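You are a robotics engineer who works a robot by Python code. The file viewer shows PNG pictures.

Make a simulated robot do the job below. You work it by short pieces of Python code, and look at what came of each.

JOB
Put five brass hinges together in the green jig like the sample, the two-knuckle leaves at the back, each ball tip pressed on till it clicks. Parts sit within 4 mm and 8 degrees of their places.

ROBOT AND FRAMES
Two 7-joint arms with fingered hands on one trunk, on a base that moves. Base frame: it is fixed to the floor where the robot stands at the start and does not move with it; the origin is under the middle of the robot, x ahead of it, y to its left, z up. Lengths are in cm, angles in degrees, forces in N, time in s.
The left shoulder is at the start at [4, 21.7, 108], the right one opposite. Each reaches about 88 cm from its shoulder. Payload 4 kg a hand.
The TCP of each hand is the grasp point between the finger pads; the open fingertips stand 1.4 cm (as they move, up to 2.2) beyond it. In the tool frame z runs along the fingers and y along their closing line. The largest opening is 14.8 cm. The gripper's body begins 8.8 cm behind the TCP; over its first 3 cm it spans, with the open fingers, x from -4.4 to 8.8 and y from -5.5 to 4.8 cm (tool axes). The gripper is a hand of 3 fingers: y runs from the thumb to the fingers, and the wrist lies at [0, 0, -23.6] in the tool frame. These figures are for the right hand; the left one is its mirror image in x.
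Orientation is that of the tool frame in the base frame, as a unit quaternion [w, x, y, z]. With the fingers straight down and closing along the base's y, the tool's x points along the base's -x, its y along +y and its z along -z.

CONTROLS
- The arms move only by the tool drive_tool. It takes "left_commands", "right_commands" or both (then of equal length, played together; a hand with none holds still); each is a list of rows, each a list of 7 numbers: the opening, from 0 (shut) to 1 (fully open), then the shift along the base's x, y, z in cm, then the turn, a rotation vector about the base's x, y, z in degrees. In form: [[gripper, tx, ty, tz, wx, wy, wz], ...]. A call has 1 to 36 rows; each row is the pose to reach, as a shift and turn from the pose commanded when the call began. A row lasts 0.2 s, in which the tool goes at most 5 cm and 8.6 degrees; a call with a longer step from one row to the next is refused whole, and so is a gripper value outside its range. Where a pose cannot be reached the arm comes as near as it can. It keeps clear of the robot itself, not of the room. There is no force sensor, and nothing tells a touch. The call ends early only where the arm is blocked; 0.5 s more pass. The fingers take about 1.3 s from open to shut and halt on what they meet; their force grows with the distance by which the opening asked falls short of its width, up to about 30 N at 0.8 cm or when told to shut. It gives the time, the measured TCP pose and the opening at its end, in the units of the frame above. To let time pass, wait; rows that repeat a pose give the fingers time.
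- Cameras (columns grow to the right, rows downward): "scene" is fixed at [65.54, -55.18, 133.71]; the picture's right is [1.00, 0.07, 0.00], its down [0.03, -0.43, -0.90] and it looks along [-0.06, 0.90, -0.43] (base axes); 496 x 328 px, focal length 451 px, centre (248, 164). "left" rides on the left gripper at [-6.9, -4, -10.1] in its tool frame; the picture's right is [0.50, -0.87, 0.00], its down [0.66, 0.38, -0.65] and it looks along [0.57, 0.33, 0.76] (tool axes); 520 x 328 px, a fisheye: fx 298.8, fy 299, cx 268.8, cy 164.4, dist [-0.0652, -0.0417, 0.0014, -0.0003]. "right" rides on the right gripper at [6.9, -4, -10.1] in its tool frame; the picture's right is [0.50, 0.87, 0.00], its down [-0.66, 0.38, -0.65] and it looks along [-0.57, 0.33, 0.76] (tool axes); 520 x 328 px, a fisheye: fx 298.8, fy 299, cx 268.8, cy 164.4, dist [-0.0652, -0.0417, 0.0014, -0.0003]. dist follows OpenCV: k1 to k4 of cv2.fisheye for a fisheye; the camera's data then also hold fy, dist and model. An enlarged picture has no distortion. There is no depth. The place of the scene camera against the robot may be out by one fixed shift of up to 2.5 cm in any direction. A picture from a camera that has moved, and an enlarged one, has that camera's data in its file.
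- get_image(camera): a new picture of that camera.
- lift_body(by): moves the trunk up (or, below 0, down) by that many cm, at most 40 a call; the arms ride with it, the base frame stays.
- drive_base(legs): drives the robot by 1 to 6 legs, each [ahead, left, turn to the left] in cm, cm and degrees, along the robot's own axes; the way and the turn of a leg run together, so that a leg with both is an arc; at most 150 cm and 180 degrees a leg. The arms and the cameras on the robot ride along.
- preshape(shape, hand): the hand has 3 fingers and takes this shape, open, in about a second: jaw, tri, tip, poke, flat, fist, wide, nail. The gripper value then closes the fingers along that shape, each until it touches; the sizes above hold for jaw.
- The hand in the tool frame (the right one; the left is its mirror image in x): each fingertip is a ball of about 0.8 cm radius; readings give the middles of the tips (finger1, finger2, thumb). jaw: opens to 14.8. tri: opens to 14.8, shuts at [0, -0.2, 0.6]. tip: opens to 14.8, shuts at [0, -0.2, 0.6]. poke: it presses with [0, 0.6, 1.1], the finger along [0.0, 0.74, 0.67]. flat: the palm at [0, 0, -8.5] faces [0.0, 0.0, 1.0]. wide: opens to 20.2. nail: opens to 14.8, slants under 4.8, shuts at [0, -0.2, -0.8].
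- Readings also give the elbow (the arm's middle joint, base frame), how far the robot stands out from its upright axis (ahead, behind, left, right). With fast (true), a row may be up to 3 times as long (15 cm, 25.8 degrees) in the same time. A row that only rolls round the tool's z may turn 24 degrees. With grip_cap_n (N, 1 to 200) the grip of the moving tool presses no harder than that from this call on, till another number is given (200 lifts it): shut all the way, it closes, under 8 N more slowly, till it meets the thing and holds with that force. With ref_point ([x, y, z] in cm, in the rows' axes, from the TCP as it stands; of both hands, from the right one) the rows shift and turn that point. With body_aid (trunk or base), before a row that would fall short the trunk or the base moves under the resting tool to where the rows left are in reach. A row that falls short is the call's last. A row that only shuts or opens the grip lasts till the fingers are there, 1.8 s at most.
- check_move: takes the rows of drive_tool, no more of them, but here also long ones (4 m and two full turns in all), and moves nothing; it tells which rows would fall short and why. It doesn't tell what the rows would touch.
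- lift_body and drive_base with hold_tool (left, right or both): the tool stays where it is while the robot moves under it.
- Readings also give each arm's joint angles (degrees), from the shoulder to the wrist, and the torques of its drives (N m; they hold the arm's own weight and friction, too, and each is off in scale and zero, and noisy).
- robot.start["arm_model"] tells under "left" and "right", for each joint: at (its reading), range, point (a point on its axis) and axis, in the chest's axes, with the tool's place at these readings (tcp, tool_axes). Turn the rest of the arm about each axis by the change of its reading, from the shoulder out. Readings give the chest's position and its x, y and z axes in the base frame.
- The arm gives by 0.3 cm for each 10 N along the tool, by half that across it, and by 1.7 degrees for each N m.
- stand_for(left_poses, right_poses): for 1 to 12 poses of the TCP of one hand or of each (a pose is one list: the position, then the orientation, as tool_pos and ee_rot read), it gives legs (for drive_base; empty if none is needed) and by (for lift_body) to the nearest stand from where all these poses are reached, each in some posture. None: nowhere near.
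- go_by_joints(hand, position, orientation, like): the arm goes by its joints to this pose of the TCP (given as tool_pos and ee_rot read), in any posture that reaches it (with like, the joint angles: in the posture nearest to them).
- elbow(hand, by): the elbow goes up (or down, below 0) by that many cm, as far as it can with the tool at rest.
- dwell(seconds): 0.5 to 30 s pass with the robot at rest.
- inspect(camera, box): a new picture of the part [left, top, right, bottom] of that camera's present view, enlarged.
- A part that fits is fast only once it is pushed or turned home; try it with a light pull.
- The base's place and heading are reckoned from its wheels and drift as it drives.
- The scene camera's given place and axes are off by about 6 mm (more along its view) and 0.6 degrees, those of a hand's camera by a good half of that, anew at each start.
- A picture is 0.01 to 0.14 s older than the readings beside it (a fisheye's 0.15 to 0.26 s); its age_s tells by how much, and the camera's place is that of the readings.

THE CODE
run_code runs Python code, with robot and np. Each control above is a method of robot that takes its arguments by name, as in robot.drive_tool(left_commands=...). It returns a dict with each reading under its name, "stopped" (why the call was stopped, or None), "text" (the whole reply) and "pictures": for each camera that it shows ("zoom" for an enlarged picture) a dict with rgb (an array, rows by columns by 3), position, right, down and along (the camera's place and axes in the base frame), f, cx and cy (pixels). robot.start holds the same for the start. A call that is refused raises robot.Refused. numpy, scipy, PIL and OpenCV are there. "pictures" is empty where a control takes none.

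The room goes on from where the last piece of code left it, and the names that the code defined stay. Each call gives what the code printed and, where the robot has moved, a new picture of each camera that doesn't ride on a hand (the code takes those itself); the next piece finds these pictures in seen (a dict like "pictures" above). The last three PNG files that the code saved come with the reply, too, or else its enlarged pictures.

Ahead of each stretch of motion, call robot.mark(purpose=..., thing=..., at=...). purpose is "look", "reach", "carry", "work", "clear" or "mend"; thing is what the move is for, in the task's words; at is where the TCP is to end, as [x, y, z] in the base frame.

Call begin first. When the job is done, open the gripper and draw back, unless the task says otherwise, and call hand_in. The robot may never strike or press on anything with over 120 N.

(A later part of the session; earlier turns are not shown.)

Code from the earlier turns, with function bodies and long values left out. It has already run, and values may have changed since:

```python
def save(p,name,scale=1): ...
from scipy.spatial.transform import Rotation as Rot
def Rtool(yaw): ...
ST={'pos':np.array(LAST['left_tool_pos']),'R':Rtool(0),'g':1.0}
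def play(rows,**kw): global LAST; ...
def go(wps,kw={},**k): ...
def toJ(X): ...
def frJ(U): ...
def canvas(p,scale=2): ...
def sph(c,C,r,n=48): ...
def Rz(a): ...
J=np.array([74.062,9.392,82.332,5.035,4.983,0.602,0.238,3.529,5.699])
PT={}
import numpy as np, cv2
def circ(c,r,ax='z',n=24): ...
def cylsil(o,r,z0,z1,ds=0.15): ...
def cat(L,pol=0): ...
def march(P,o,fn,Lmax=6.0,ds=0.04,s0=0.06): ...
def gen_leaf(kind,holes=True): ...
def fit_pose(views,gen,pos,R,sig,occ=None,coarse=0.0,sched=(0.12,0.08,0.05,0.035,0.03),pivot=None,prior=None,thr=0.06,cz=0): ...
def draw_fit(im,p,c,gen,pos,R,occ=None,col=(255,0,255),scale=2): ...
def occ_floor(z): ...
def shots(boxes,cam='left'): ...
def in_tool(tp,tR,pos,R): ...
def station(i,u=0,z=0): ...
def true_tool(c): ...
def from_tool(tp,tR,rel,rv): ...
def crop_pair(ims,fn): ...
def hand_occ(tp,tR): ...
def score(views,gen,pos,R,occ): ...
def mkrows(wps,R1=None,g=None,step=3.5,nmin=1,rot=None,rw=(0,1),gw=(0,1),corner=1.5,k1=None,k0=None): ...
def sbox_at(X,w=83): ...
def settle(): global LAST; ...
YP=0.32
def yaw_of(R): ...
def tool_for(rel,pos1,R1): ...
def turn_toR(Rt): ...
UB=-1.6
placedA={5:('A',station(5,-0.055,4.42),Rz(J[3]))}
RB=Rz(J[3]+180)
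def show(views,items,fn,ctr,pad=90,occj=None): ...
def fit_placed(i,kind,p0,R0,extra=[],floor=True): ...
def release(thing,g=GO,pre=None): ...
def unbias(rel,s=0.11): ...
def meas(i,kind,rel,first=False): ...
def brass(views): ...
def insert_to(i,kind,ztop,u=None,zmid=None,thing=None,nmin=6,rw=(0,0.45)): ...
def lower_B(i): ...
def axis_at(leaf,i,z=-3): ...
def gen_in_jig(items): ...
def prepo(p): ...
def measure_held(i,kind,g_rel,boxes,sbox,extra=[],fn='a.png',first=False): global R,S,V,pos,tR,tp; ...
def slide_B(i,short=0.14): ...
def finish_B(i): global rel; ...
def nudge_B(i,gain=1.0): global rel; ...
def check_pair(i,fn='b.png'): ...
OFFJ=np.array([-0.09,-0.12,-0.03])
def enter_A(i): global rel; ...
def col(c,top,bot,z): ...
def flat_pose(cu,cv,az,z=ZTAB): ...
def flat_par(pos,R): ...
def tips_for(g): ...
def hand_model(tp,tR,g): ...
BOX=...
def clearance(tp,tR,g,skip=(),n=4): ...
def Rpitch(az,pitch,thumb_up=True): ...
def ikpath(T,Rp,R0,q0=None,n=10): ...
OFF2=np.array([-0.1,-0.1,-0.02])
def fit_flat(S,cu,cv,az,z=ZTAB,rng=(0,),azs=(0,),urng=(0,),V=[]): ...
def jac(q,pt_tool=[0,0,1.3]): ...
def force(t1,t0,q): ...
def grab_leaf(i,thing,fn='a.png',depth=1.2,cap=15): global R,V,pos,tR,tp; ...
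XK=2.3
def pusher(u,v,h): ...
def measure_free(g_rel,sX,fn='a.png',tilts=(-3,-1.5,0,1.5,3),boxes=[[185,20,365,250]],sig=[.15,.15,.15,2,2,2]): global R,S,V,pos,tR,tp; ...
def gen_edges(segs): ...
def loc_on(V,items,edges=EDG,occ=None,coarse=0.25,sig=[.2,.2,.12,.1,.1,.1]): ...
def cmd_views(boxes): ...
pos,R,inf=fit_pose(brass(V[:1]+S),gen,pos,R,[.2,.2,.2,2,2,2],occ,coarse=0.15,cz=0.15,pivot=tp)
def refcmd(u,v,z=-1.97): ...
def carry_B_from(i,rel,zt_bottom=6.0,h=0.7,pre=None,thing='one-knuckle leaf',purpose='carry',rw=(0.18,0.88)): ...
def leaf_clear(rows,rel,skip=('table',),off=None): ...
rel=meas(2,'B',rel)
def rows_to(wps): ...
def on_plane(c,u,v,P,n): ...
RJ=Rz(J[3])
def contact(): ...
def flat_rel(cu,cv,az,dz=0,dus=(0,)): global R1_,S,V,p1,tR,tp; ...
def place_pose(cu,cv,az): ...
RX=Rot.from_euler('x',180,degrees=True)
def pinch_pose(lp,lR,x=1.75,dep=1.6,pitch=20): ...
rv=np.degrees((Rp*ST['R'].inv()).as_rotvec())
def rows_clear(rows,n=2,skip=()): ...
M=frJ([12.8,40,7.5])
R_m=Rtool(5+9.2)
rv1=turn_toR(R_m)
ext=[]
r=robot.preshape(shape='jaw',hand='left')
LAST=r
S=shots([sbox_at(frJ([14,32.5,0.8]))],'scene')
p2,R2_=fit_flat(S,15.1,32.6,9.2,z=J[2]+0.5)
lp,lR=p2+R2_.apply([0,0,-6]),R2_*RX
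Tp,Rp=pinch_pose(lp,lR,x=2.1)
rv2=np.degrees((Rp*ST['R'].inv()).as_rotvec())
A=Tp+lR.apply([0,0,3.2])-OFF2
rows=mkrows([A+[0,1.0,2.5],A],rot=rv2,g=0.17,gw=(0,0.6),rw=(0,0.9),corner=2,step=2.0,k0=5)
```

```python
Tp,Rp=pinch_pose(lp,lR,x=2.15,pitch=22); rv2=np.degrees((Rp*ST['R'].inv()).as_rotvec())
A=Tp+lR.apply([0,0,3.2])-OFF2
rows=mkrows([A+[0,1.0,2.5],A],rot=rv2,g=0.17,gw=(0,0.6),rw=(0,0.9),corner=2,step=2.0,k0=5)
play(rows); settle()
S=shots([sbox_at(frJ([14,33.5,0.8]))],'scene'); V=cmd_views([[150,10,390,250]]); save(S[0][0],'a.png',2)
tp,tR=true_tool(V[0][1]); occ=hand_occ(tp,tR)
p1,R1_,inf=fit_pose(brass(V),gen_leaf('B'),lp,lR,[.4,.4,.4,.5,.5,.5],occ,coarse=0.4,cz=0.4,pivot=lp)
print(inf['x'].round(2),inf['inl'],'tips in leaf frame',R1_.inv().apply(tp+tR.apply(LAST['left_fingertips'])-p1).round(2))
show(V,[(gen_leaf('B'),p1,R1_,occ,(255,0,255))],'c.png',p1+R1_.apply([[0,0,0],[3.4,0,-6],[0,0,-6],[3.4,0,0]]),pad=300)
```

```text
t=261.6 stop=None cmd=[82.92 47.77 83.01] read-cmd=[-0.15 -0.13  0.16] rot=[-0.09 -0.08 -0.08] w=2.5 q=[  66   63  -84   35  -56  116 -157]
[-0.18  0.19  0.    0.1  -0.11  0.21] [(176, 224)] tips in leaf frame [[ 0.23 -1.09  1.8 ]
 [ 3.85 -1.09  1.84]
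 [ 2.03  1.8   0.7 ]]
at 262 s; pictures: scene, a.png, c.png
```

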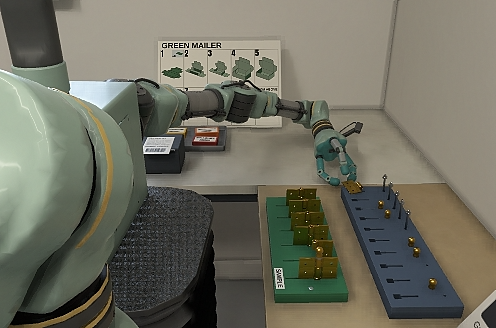

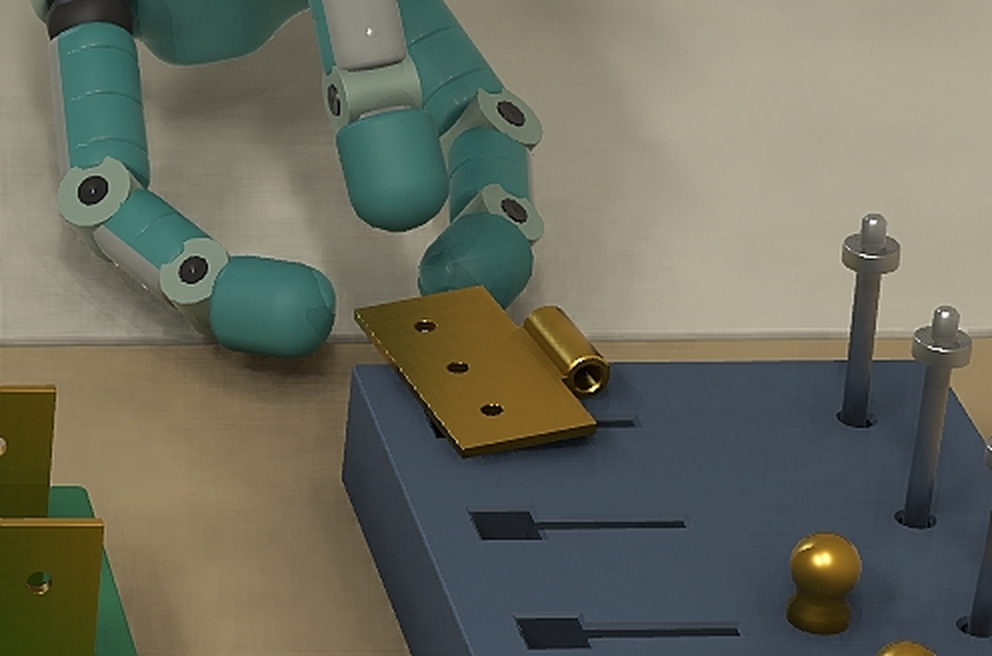

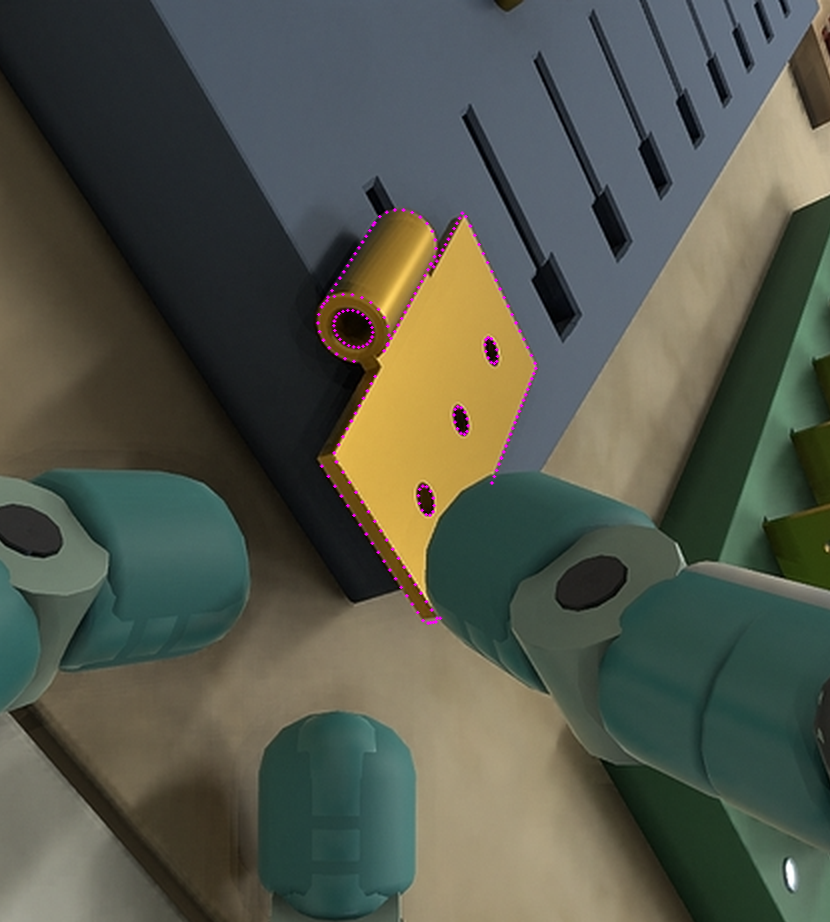

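```python
go([ST['pos']+R1_.apply([0.08,0,-3.02])],nmin=7)
play([[0,0,0,0,0,0,0]],grip_cap_n=15); settle(); print(LAST['left_fingertips'])
def held_rel(g_rel,sX,angs=(0,),sig=[.3,.3,.3,4,3,3],boxes=[[150,10,390,250]],coarse=0.2):
    global V,S,tp,tR,pos,R
    S=shots([sbox_at(sX)],'scene'); V=cmd_views(boxes); save(S[0][0],'a.png',2)
    tp,tR=true_tool(V[0][1]); occ=hand_occ(tp,tR); g=from_tool(tp,tR,*g_rel); piv=tp+tR.apply([0,-0.28,0.6]); cands=[]
    for a in angs:
        D=Rot.from_rotvec(np.radians(a)*g[1].apply([1,0,0]))
        cands.append(fit_pose(brass(V),gen_leaf('B'),piv+D.apply(g[0]-piv),D*g[1],sig,occ,coarse=coarse,cz=coarse/2,pivot=piv,sched=(0.14,0.1,0.07,0.05,0.035,0.03)))
    sc_=[score(brass(V),gen_leaf('B'),c_[0],c_[1],occ) for c_ in cands]; pos,R,inf=cands[int(np.argmax(sc_))]
    print(np.round(sc_,2),inf['inl'],'tips in leaf frame',R.inv().apply(tp+tR.apply(LAST['left_fingertips'])-pos).round(2).tolist(),'leaf vs tool',np.degrees(((R*RX).inv()*tR).as_rotvec()).round(1))
    show(V,[(gen_leaf('B'),pos,R,occ,(255,0,255))],'c.png',pos+R.apply([[0,0,0],[3.4,0,-6],[0,0,-6],[3.4,0,0]]),pad=200)
    return in_tool(tp,tR,pos,R)
rel=held_rel(in_tool(ST['pos']+OFF2,ST['R'],p1,R1_),frJ([14,33.5,0.8]),angs=(-20,-15,-10,-5,0,5,10,15,20))
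```

```text
t=263.7 stop=None cmd=[83.61 44.83 82.99] read-cmd=[-0.19 -0.04  0.29] rot=[-0.09  0.01 -0.15] w=2.56 q=[  64   66  -82   48  -51  104 -148]
t=265.5 stop=None cmd=[83.61 44.83 82.99] read-cmd=[-0.12 -0.15  0.19] rot=[-0.09  0.01 -0.15] w=0.56 q=[  64   66  -82   48  -51  104 -148]
[[-0.59, 0.49, 0.45], [0.57, 0.37, 0.44], [-0.04, -0.84, 0.44]]
[0.09 0.11 0.14 0.26 0.11 0.11 0.08 0.07 0.07] [(139, 197)] tips in leaf frame [[0.97, -0.77, -1.14], [2.13, -0.71, -1.04], [1.62, 0.48, -1.46]] leaf vs tool [-17.    5.7   3.8]
at 266 s; pictures: scene, a.png, c.png
```

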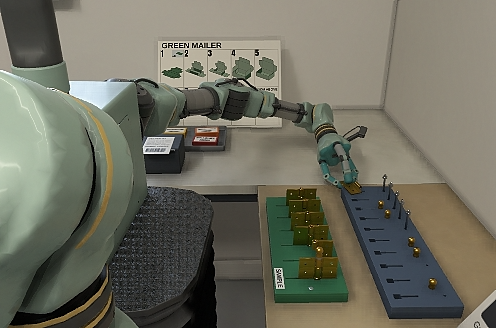

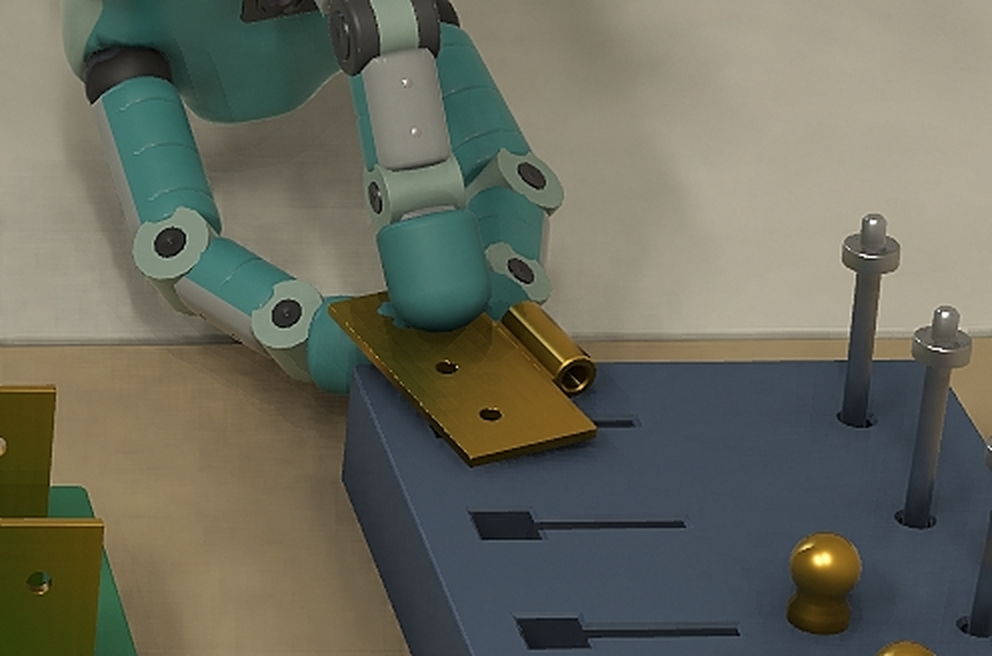

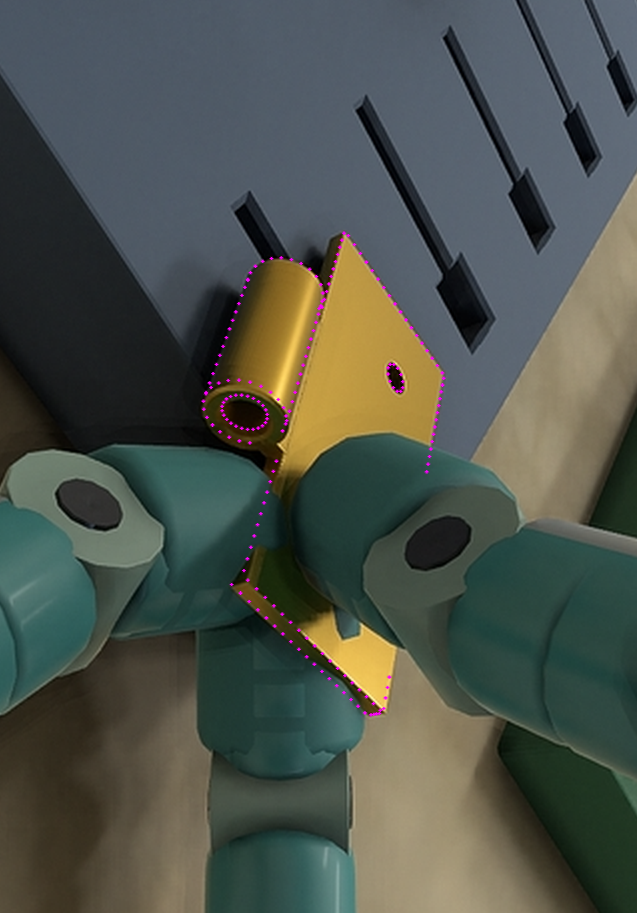

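```python
go([ST['pos']+[0,-0.5,2.6]],nmin=8,rot=ST['R'].apply([1,0,0])*0); settle(); print(LAST['left_fingertips'])
rel=held_rel(rel,frJ([14,32.5,2.5]),angs=(-20,-15,-10,-5,0,5,10,15,20))
```

```text
t=268.0 stop=None cmd=[83.61 44.33 85.59] read-cmd=[-0.18  0.    0.23] rot=[ 0.06  0.04 -0.14] w=0.44 q=[  70   69  -86   53  -49  101 -143]
[[-0.59, 0.49, 0.45], [0.59, 0.41, 0.37], [0.03, -0.89, 0.63]]
[0.19 0.17 0.14 0.12 0.11 0.09 0.08 0.07 0.05] [(87, 178)] tips in leaf frame [[1.08, -0.82, -1.69], [2.25, -0.82, -1.49], [1.8, 0.52, -1.75]] leaf vs tool [2.4 5.3 3.7]
at 269 s; pictures: scene, a.png, c.png
```

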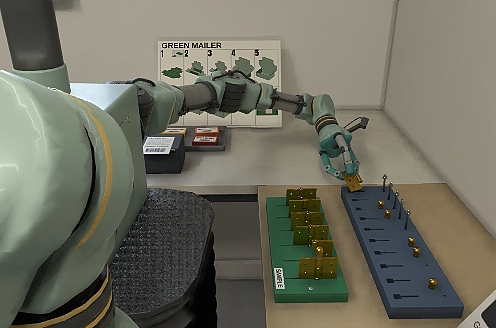

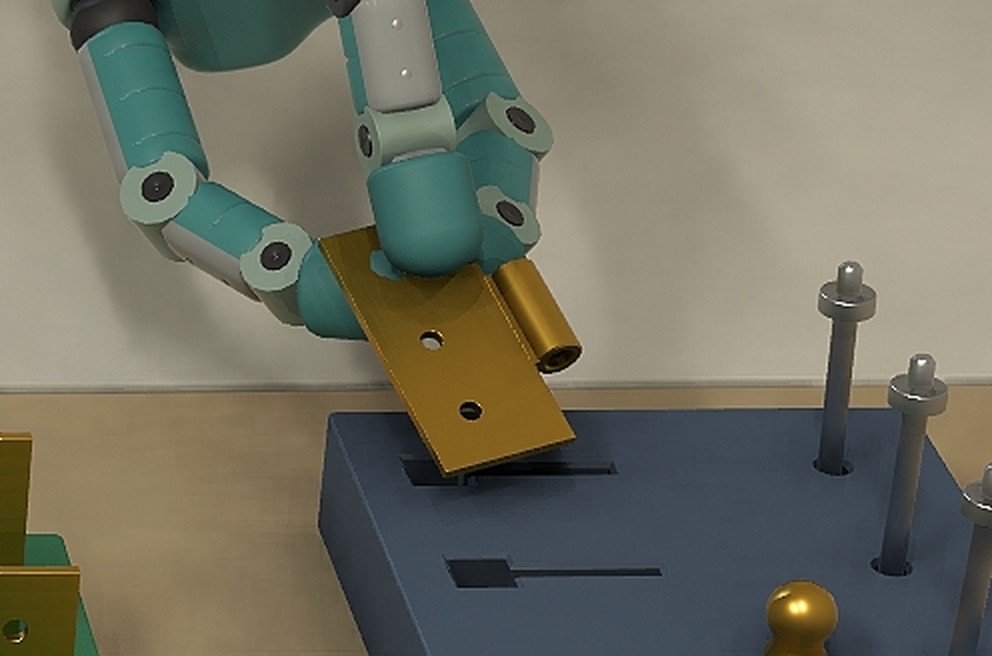

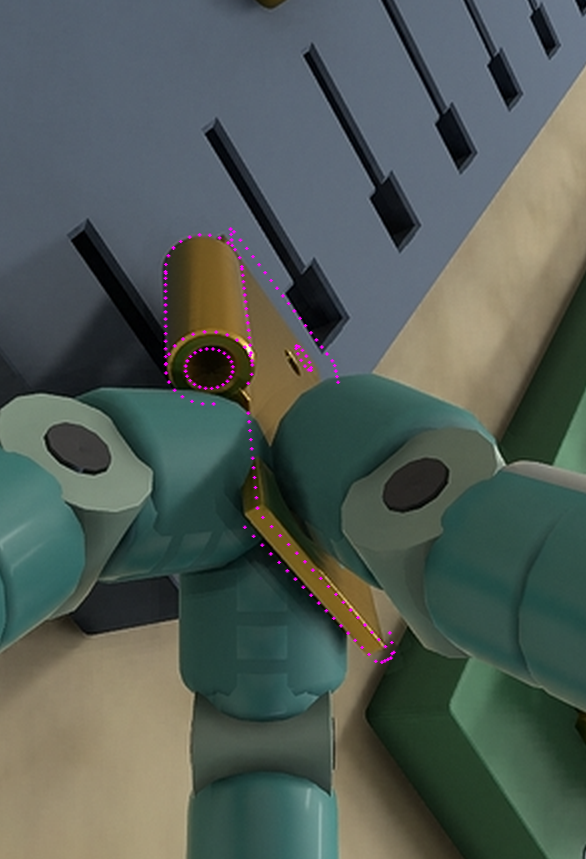

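```python
rel=held_rel(rel,frJ([14,32.5,2.5]),angs=(-8,-6,-4,-2,0,2))
occ=hand_occ(tp,tR)
p2,R2_,inf=fit_pose(brass(S),gen_leaf('B'),pos,R,[.2,.1,.2,2,2,2],occ,coarse=0.25,cz=0.2,pivot=tp); print(inf['x'].round(2),inf['inl'],np.degrees(((R2_*RX).inv()*tR).as_rotvec()).round(1),R2_.inv().apply(tp+tR.apply(LAST['left_fingertips'])-p2).round(2).tolist())
show(S,[(gen_leaf('B'),p2,R2_,occ,(255,0,255))],'b.png',p2+R2_.apply([[0,0,0],[3.4,0,-6],[0,0,-6],[3.4,0,0]]))
print(rel)
```

```text
[0.15 0.18 0.23 0.24 0.24 0.18] [(110, 178)] tips in leaf frame [[0.96, -0.7, -1.39], [2.13, -0.66, -1.19], [1.64, 0.67, -1.42]] leaf vs tool [3.8 5.3 1.9]
[ 0.11  0.02  0.11  1.08 -1.55 -0.59] [(161, 225)] [ 4.3  5.5 -0. ] [[1.1, -0.8, -1.42], [2.27, -0.73, -1.22], [1.73, 0.59, -1.43]]
(array([ 1.444, -0.269,  0.974]), array([   8.3 ,    5.92, -177.82]))
at 269 s; pictures: a.png, c.png, b.png
```

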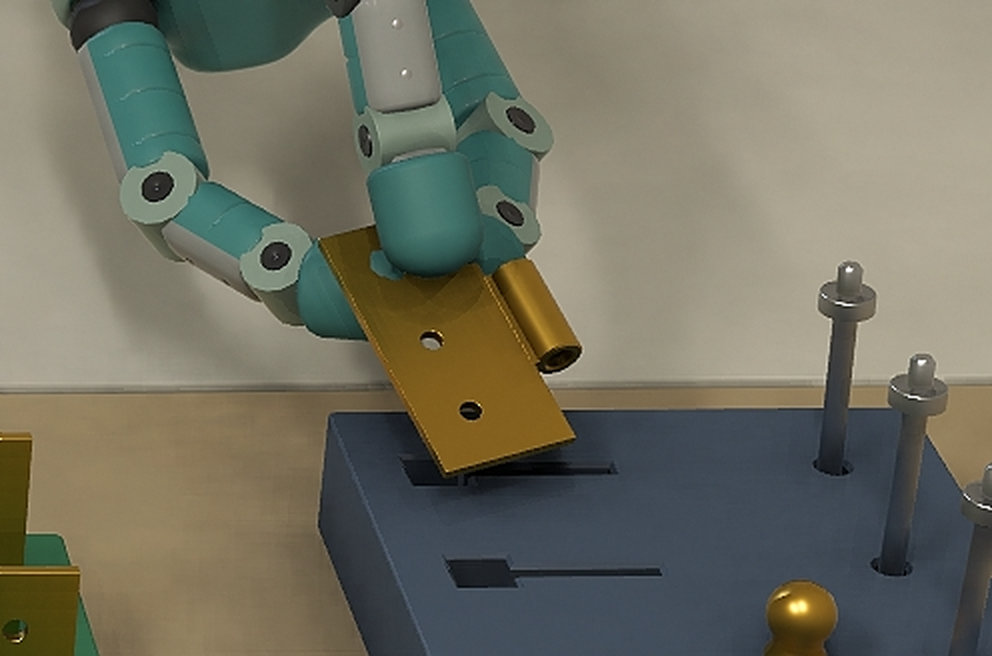

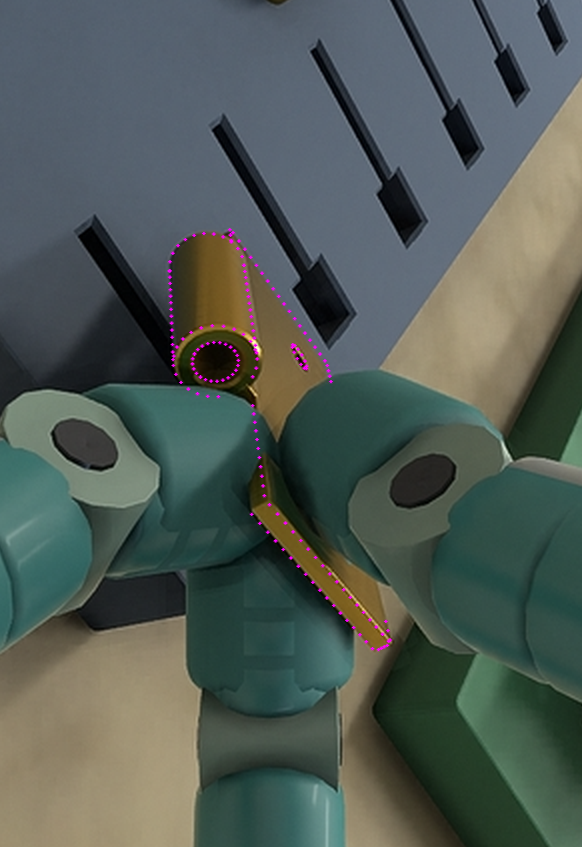

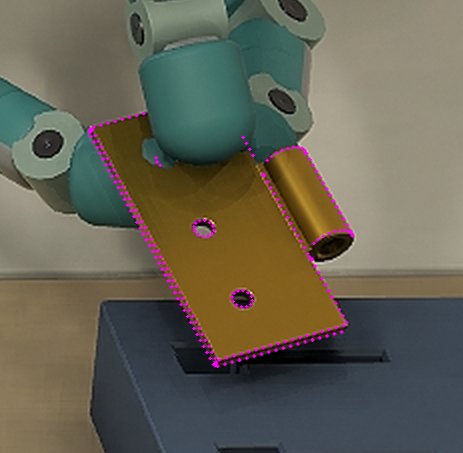

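```python
del BOX['leaf']
# take the gravity sag (about 3 degrees) out for the upright carry
piv=tp+tR.apply([0,-0.28,0.6]); 
for sg in (1,-1):
    D=Rot.from_rotvec(np.radians(3*sg)*R.apply([1,0,0])); print(sg,np.degrees(((D*R*RX).inv()*tR).as_rotvec()).round(1))
D=Rot.from_rotvec(np.radians(3)*R.apply([1,0,0])); relU=unbias(in_tool(tp,tR,piv+D.apply(pos-piv),D*R),0.1); print(relU)
T,Rt=tool_for(relU,station(1,UB,6.7),RB); H=T-OFFJ; P0=ST['pos'].copy(); zt=H[2]+5.3
rv=np.degrees((Rt*ST['R'].inv()).as_rotvec()); print(rv,toJ(H),yaw_of(Rt))
rows=mkrows([[P0[0]-1,P0[1]-2,zt],[H[0],H[1],zt],H],rot=rv,rw=(0.08,0.7),corner=[3.5,2.0],step=2.2,k0=3)
print(len(rows),leaf_clear(rows,relU)); print(robot.check_move(left_commands=rows)['text'])
print([clearance(ST['pos']+OFF2+r_[1:4],Rot.from_rotvec(np.radians(r_[4:]))*ST['R'],0,n=1)[0] for r_ in rows])
print(clearance(T-[0,0,2.27],Rt,0.0),clearance(T-[0,0,2.27]+RJ.apply([1.6,0,0]),Rt,0.0))
```

```text
1 [0.8 5.4 1.8]
-1 [6.8 5.3 2. ]
(array([ 1.39325946, -0.16024756,  0.89187285]), array([   8.38,    1.26, -178.05]))
[64.8935861  20.37218343 -9.32092462] [-2.96537335  5.3094201   5.97018678] 3.270429865255149
23 [(1.1, 'tray'), (2.1, 'tray'), (4.0, 'tray'), (5.7, 'tray'), (6.9, 'tray'), (6.8, 'h5'), (5.7, 'h5'), (4.9, 'h4'), (3.4, 'h4'), (2.5, 'h4'), (2.7, 'h4'), (2.2, 'h3'), (1.6, 'h3'), (1.8, 'k3'), (2.2, 'k2'), (1.6, 'h2'), (2.0, 'k2'), (2.0, 'k1'), (1.6, 'k1'), (0.6, 'k1'), (0.6, 'k1'), (0.6, 'k1'), (0.6, 'k1')]
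every row is in reach
left fingertips at the last pose, as now bent (base frame): [[70.9, 14.8, 87.8], [69.7, 14.6, 87.9], [70.4, 13.3, 87.7]]
[('tray', 1.48), ('tray', 2.47), ('tray', 4.33), ('tray', 6.46), ('pin4', 7.73), ('h5', 8.55), ('h5', 7.22), ('h5', 6.24), ('h5', 5.78), ('h4', 5.77), ('h4', 5.3), ('h4', 5.47), ('h3', 5.47), ('h3', 5.32), ('k2', 5.51), ('k2', 5.35), ('k2', 5.36), ('k1', 5.56), ('k1', 4.19), ('k1', 2.45), ('k1', 1.44), ('k1', 1.06), ('k1', 1.0)]
[('k1', -0.11), ('h1', 0.45), ('k0', 1.52), ('h0', 2.0)] [('k1', -0.79), ('h1', -0.23), ('k0', 0.47), ('h0', 2.0)]
at 269 s; pictures: scene
```

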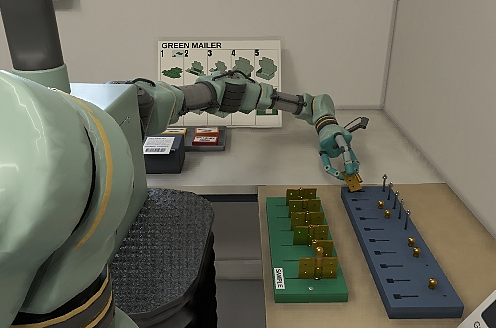

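```python
robot.mark(purpose='carry',thing='one-knuckle leaf',at=(H-[0,0,2.28]).tolist())
play(rows); settle(); print(LAST['left_fingertips'])
rel=meas(1,'B',relU,first=True)
```

```text
t=274.2 stop=None cmd=[70.59 14.3  88.14] read-cmd=[-0.24 -0.12  0.13] rot=[-0.11  0.04 -0.09] w=0.45 q=[  99   38  -93  124 -111  106  -35]
[[-0.64, 0.39, 0.38], [0.59, 0.41, 0.37], [0.03, -0.89, 0.63]]
loc [ 0.    0.07  0.08 -0.23  0.04  0.02] [(46, 75), (13, 19), (70, 113), (71, 80), (101, 167)]
tool-cmd [-0.09  -0.191 -0.115] [ 0.05  0.16 -0.11]
[0.42 0.42 0.42 0.51 0.51 0.56 0.56] [(117, 175), (202, 245)] (array([ 1.42 , -0.358,  0.991]), array([   8.82,    7.55, -178.53]))
top [-1.575 -0.271  6.71 ] bottom knuckle [-1.553  0.152  0.725] bottom outer [-4.957  0.209  0.716] tilt [ 4.05 -0.18 -0.95]
at 275 s; pictures: scene, a.png
```

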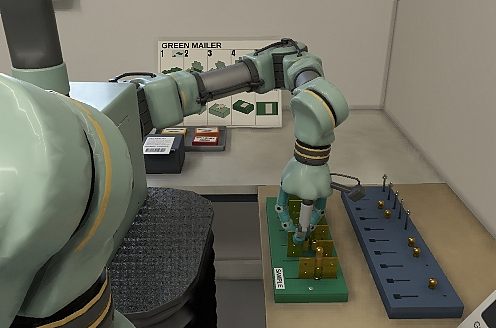

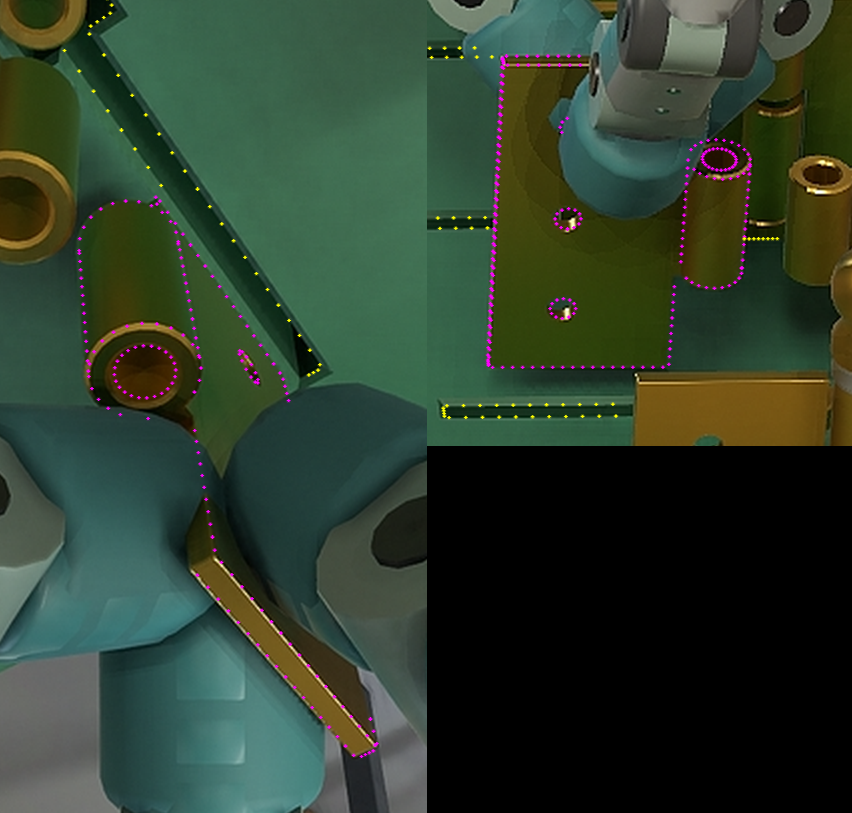

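```python
T0=LAST['left_joint torques']
insert_to(1,'B',5.7,zmid=6.3); print(force(LAST['left_joint torques'],T0,LAST['left_joint angles']))
rel=meas(1,'B',rel)
```

```text
t=276.0 stop=None cmd=[70.54 14.48 87.11] read-cmd=[-0.22  0.06  0.18] rot=[0.2  0.12 0.04] w=0.45 q=[  96   42  -92  126 -111  102  -34]
[0.1 0.2 1.2]
loc [-0.05 -0.02 -0.   -0.07  0.04 -0.05] [(41, 73), (17, 17), (84, 103), (72, 84)]
tool-cmd [-0.039 -0.102 -0.025] [0.32 0.02 0.07]
[0.57 0.57 0.57] [(106, 143), (178, 213)] (array([ 1.376, -0.32 ,  0.913]), array([   9.13,    5.85, -179.05]))
top [-1.593  0.116  5.716] bottom knuckle [-1.556  0.026 -0.283] bottom outer [-4.961  0.04  -0.304] tilt [-0.86 -0.35 -0.22]
at 276 s; pictures: scene, a.png
```

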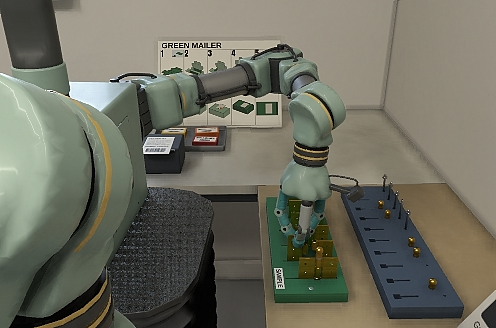

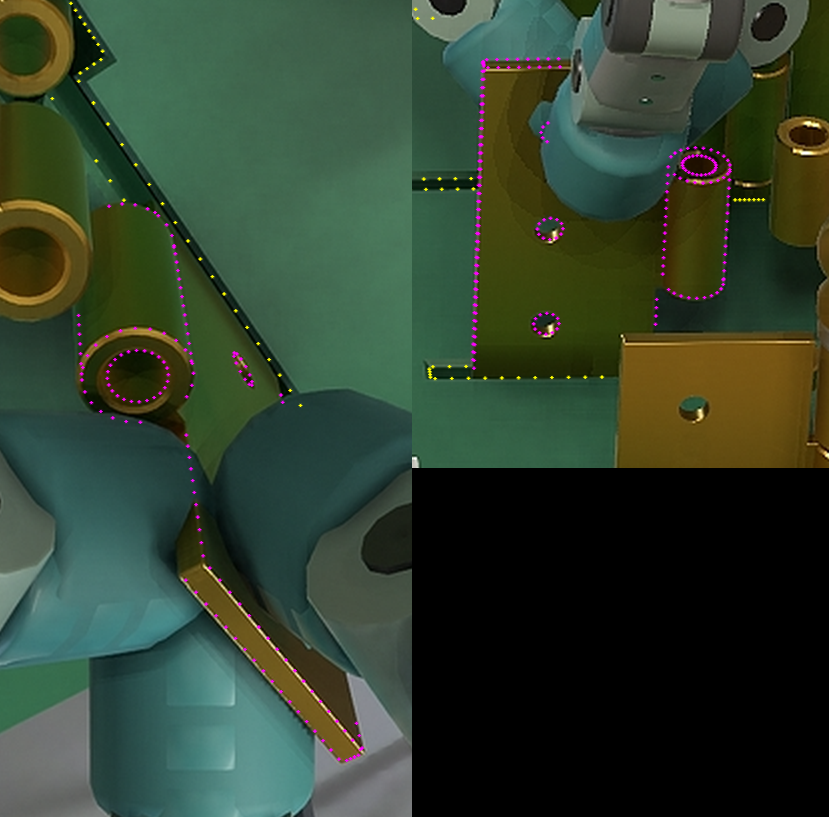

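```python
lower_B(1); print(force(LAST['left_joint torques'],T0,LAST['left_joint angles']))
rel=meas(1,'B',rel)
placedA[1]=fit_placed(1,*placedA[1],extra=[('B',pos,R)])
print('B-A',(axis_at(('B',pos,R),1)-axis_at(placedA[1],1)).round(3))
print(R.inv().apply(tp+tR.apply(LAST['left_fingertips'])-pos).round(2).tolist())
```

```text
t=278.2 stop=None cmd=[70.54 14.45 85.84] read-cmd=[-0.24  0.03  0.2 ] rot=[0.2  0.12 0.04] w=0.45 q=[  94   42  -93  126 -113  101  -34]
[0.1 0.  0.5]
loc [-0.09 -0.02 -0.   -0.01  0.06 -0.11] [(25, 66), (17, 23), (81, 101), (71, 91)]
tool-cmd [ 0.002 -0.103 -0.028] [0.26 0.26 0.11]
[0.58 0.58 0.58] [(78, 109), (136, 166)] (array([ 1.373, -0.337,  0.937]), array([   9.72,    6.76, -178.98]))
top [-1.549  0.066  4.467] bottom knuckle [-1.498  0.033 -1.533] bottom outer [-4.903  0.044 -1.562] tilt [-0.32 -0.49 -0.18]
A [(111, 174), (146, 176)] top [0.063 0.043 4.381] bottom knuckle [ 0.045  0.026 -1.619] bottom outer [ 3.449  0.072 -1.629] tilt [-0.16  0.17  0.78]
B-A [-1.578  0.015  0.086]
[[0.87, -0.64, -1.28], [2.09, -0.68, -1.14], [1.57, 0.65, -1.36]]
at 279 s; pictures: scene, a.png
```

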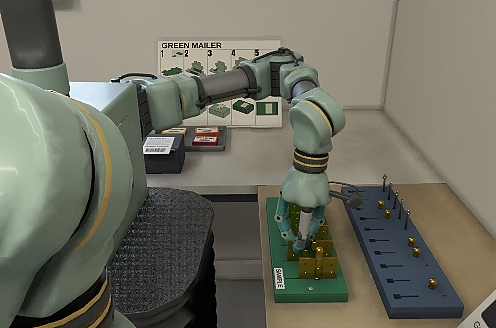

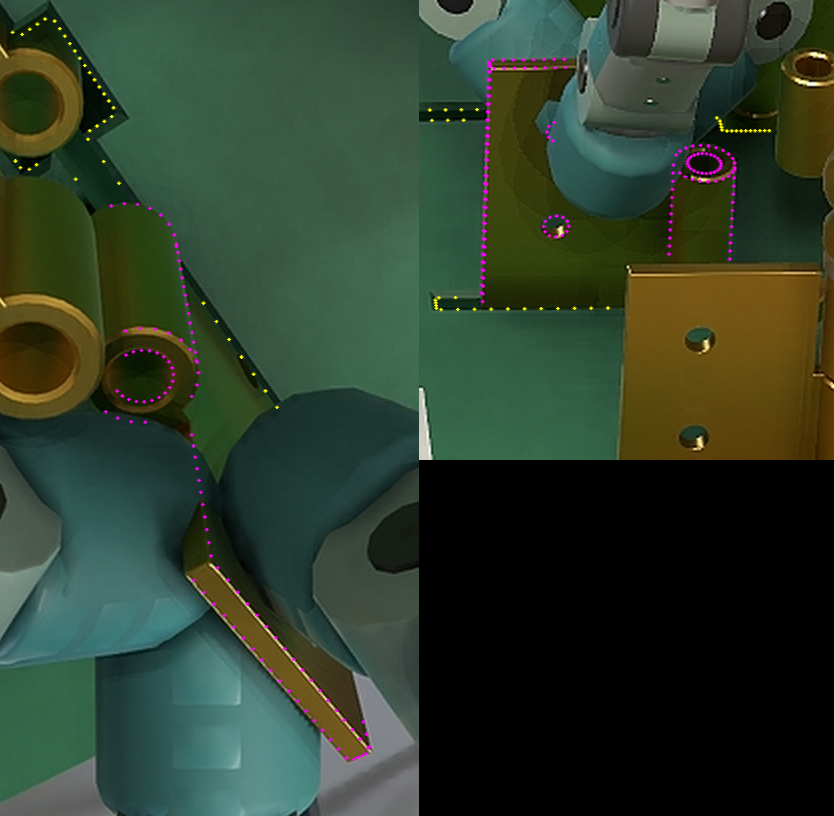

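```python
slide_B(1,0.08); print(force(LAST['left_joint torques'],T0,LAST['left_joint angles']))
rel=meas(1,'B',rel)
placedA[1]=fit_placed(1,*placedA[1],extra=[('B',pos,R)])
print('B-A',(axis_at(('B',pos,R),1)-axis_at(placedA[1],1)).round(3))
```

```text
slide [ 1.495  0.095 -0.056]
t=280.6 stop=None cmd=[72.04 14.55 85.78] read-cmd=[-0.36  0.    0.14] rot=[0.2  0.12 0.04] w=0.45 q=[  95   41  -93  123 -112  101  -36]
[-0.2  0.4  0.5]
loc [-0.07 -0.03 -0.01  0.02  0.03 -0.1 ] [(35, 88), (18, 26), (59, 115), (45, 91)]
tool-cmd [-0.02  -0.088 -0.019] [0.28 0.09 0.08]
[0.62 0.63 0.63] [(59, 67), (92, 126)] (array([ 1.39 , -0.323,  0.901]), array([   8.25,    6.75, -179.11]))
top [-0.061  0.055  4.386] bottom knuckle [-0.09   0.022 -1.613] bottom outer [-3.495  0.04  -1.597] tilt [-0.32  0.27 -0.31]
A [(155, 208), (118, 150)] top [0.074 0.029 4.352] bottom knuckle [ 0.07   0.042 -1.648] bottom outer [ 3.475  0.06  -1.65 ] tilt [0.13 0.04 0.31]
B-A [-0.147  0.003  0.034]
at 281 s; pictures: scene, a.png
```

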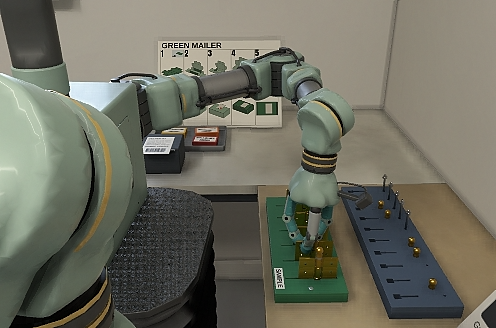

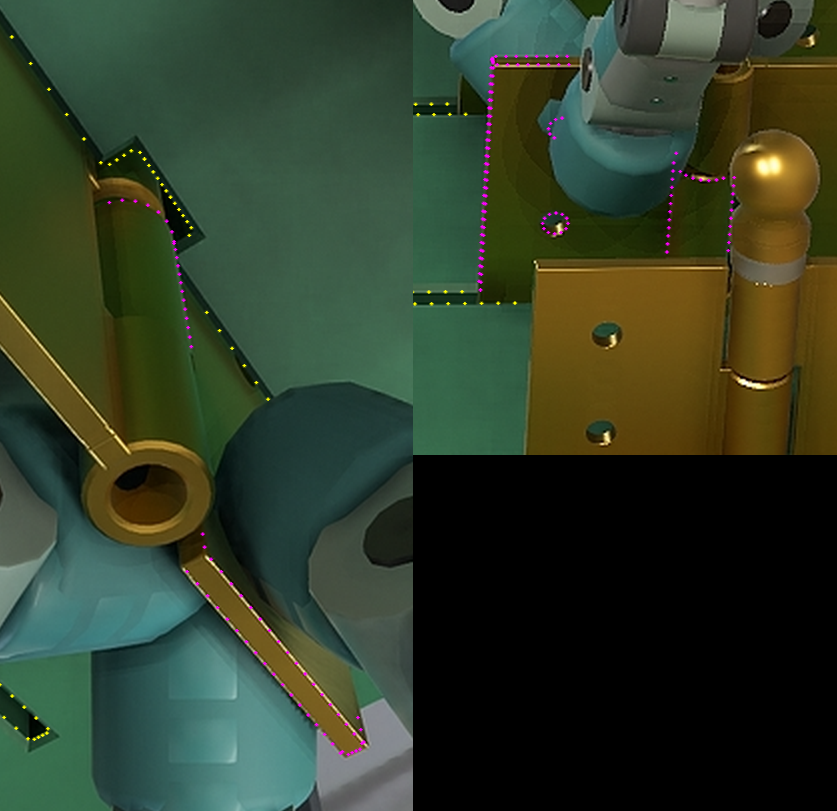

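```python
go([ST['pos']+RJ.apply([0.16,0.03,0])],nmin=3); settle(); print(force(LAST['left_joint torques'],T0,LAST['left_joint angles']))
rel=meas(1,'B',rel)
placedA[1]=fit_placed(1,*placedA[1],extra=[('B',pos,R)])
print('B-A',(axis_at(('B',pos,R),1)-axis_at(placedA[1],1)).round(3))
# look at the pins and the sample while standing
Z=shots([sbox_at(PT['p4']-[0,0,2],w=60),sbox_at(PT['p1']-[0,0,2],w=60)],'scene'); crop_pair([canvas(Z[0][0])[:,250:750],canvas(Z[1][0])[:,150:850]],'b.png')
```

```text
t=281.7 stop=None cmd=[72.19 14.59 85.78] read-cmd=[-0.32  0.01  0.23] rot=[0.2  0.12 0.04] w=0.46 q=[  95   41  -93  122 -112  101  -37]
[-0.1  0.2  0.3]
loc [ 0.04 -0.01  0.04 -0.03  0.01 -0.04] [(30, 91), (11, 28), (62, 118), (44, 91)]
tool-cmd [-0.135 -0.106 -0.069] [0.35 0.12 0.02]
[0.63 0.63 0.64] [(52, 64), (94, 122)] (array([ 1.435, -0.334,  0.953]), array([   8.24,    6.28, -178.98]))
top [0.033 0.066 4.383] bottom knuckle [-0.     0.01  -1.616] bottom outer [-3.405  0.023 -1.598] tilt [-0.53  0.31 -0.21]
A [(155, 208), (102, 146)] top [ 0.064 -0.013  4.368] bottom knuckle [ 0.055  0.047 -1.632] bottom outer [ 3.46   0.039 -1.637] tilt [ 0.57  0.09 -0.15]
B-A [-0.043  0.021  0.016]
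at 282 s; pictures: scene, a.png, b.png
```

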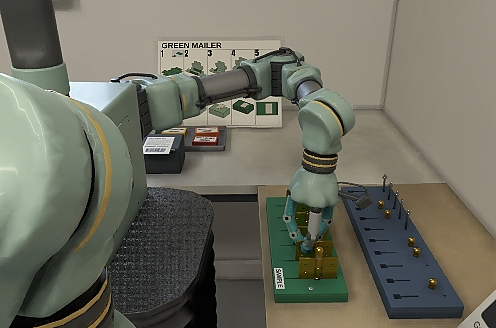

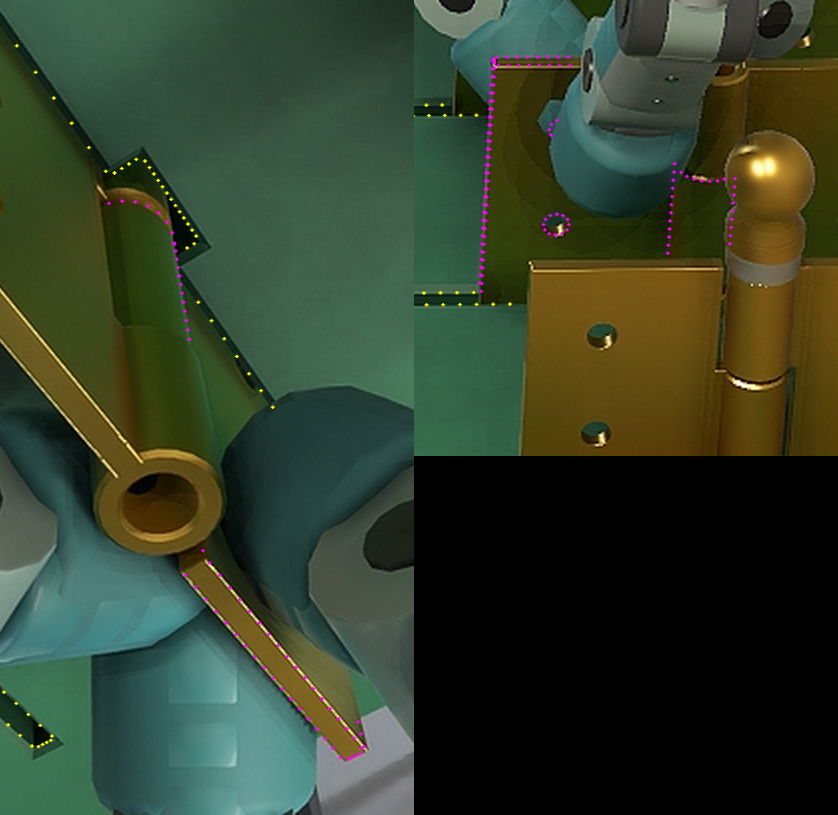

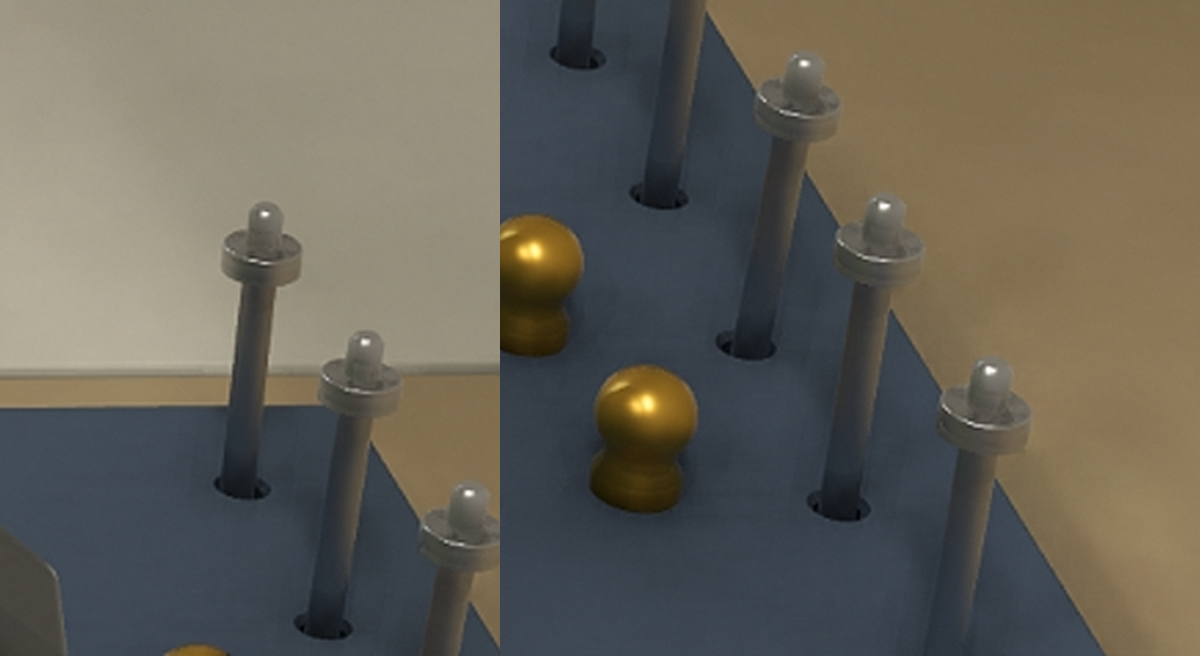

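```python
release('one-knuckle leaf',0.15)
BOX['h1']=([-3.45,4.88,0],[3.5,5.12,4.43])
for k in range(5): print(k,toJ(PT[f'p{k}']).round(2),toJ(PT[f'h{k}']).round(2),toJ(PT[f'b{k}']).round(2))
PD=dict(Rh=0.53,th=0.35,rs=0.215,hs=0.95,r=0.235,L=5.8,tip=0.25)
def inside_pin(X,m=0.0):
    D=PD; rr=np.hypot(X[...,0],X[...,1]); z=X[...,2]
    return ((rr<D['Rh']+m)&(z>-m)&(z<D['th']+m))|((rr<D['rs']+m)&(z>0)&(z<D['hs']-D['rs']))|((rr<D['r']+m)&(z<0)&(z>-D['L']+D['tip']))
def sphsil(o,C,r,n=24):
    P=sph({'position':o},np.array(C,float),r,n); T=np.roll(P,-1,0)-np.roll(P,1,0); return P,T/np.linalg.norm(T,axis=1)[:,None]
def gen_pin(o):
    D=PD; L=cylsil(o,D['r'],-0.02,-D['L']+D['tip'],0.12)+cylsil(o,D['Rh'],0.0,D['th'],0.05)+cylsil(o,D['rs'],D['th'],D['hs']-D['rs'],0.06)
    L+=[circ([0,0,0.02],D['Rh'],n=32),circ([0,0,D['th']-0.02],D['Rh'],n=32)]
    P,T=sphsil(o,[0,0,D['hs']-D['rs']],D['rs'],20); k=P[:,2]>D['hs']-D['rs']; L.append((P[k],T[k]))
    if D.get('tipm'): L+=D['tipm'](o)
    P,T,pol=cat(L); k=~march(P,o,lambda X:inside_pin(X,-0.02),s0=0.04,ds=0.03,Lmax=4)
    return P[k],T[k],pol[k]
def pin_from(top,hole):
    a=(top-hole)/np.linalg.norm(top-hole); R_=Rot.align_vectors([a],[[0,0,1]])[0]; return top-a*(PD['hs']-PD['rs']),R_
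def tilt(R_): a=Rz(-J[3]).apply(R_.apply([0,0,1])); return np.degrees(a[:2]/a[2]).round(1)
Z=shots([sbox_at(PT['p4']-[0,0,2],w=83),sbox_at(PT['p1']-[0,0,2],w=83)],'scene')
ims=[]
for (p,c),ks in zip(Z,((4,3),(2,1,0))):
    im=canvas(p)
    for k in ks:
        a,b,inf=fit_pose([(p,c)],gen_pin,*pin_from(PT[f'p{k}'],PT[f'h{k}']),[.1,.03,.1,.3,2,.01],occ_floor(J[2]+0.55),sched=(0.08,0.05,0.03,0.03))
        print(k,toJ(a).round(2),tilt(b),inf['x'].round(2),inf['inl']); draw_fit(im,p,c,gen_pin,a,b,occ_floor(J[2]+0.55))
    ims.append(im[100:560,330:720])
crop_pair([cv2.resize(i,None,fx=1.6,fy=1.6,interpolation=cv2.INTER_CUBIC) for i in ims],'a.png')
```

```text
t=283.5 stop=None cmd=[72.19 14.59 85.78] read-cmd=[-0.31  0.01  0.22] rot=[0.2  0.12 0.04] w=2.31 q=[  95   41  -93  122 -112  101  -37]
0 [20.57 14.66  4.88] [20.54 14.52  0.55] [19.13 -3.44  1.75]
1 [20.54 18.7   4.85] [20.56 18.57  0.51] [19.5   5.38  1.71]
2 [20.68 22.46  4.85] [20.56 22.56  0.53] [19.68  8.7   1.69]
3 [20.56 26.66  4.89] [20.58 26.62  0.52] [18.09 19.04  1.68]
4 [20.33 30.64  4.87] [20.57 30.63  0.48] [17.67 22.85  1.75]
4 [20.38 30.64  4.07] [-2.1 -0. ] [ 0.01 -0.   -0.06  0.03  0.99  0.  ] [(111, 135)]
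3 [20.59 26.65  4.11] [-0.   0.4] [ 0.03 -0.   -0.05  0.03  0.21  0.  ] [(96, 135)]
2 [20.7  22.47  4.07] [ 1.  -1.3] [ 0.04 -0.   -0.04 -0.01 -0.69 -0.  ] [(111, 134)]
1 [20.57 18.67  4.08] [-0.   1.6] [ 0.02 -0.   -0.04  0.02  0.25 -0.  ] [(93, 134)]
0 [20.58 14.63  4.09] [0.5 1.9] [ 0.02 -0.   -0.06  0.    0.18 -0.  ] [(118, 134)]
at 284 s; pictures: scene, a.png
```

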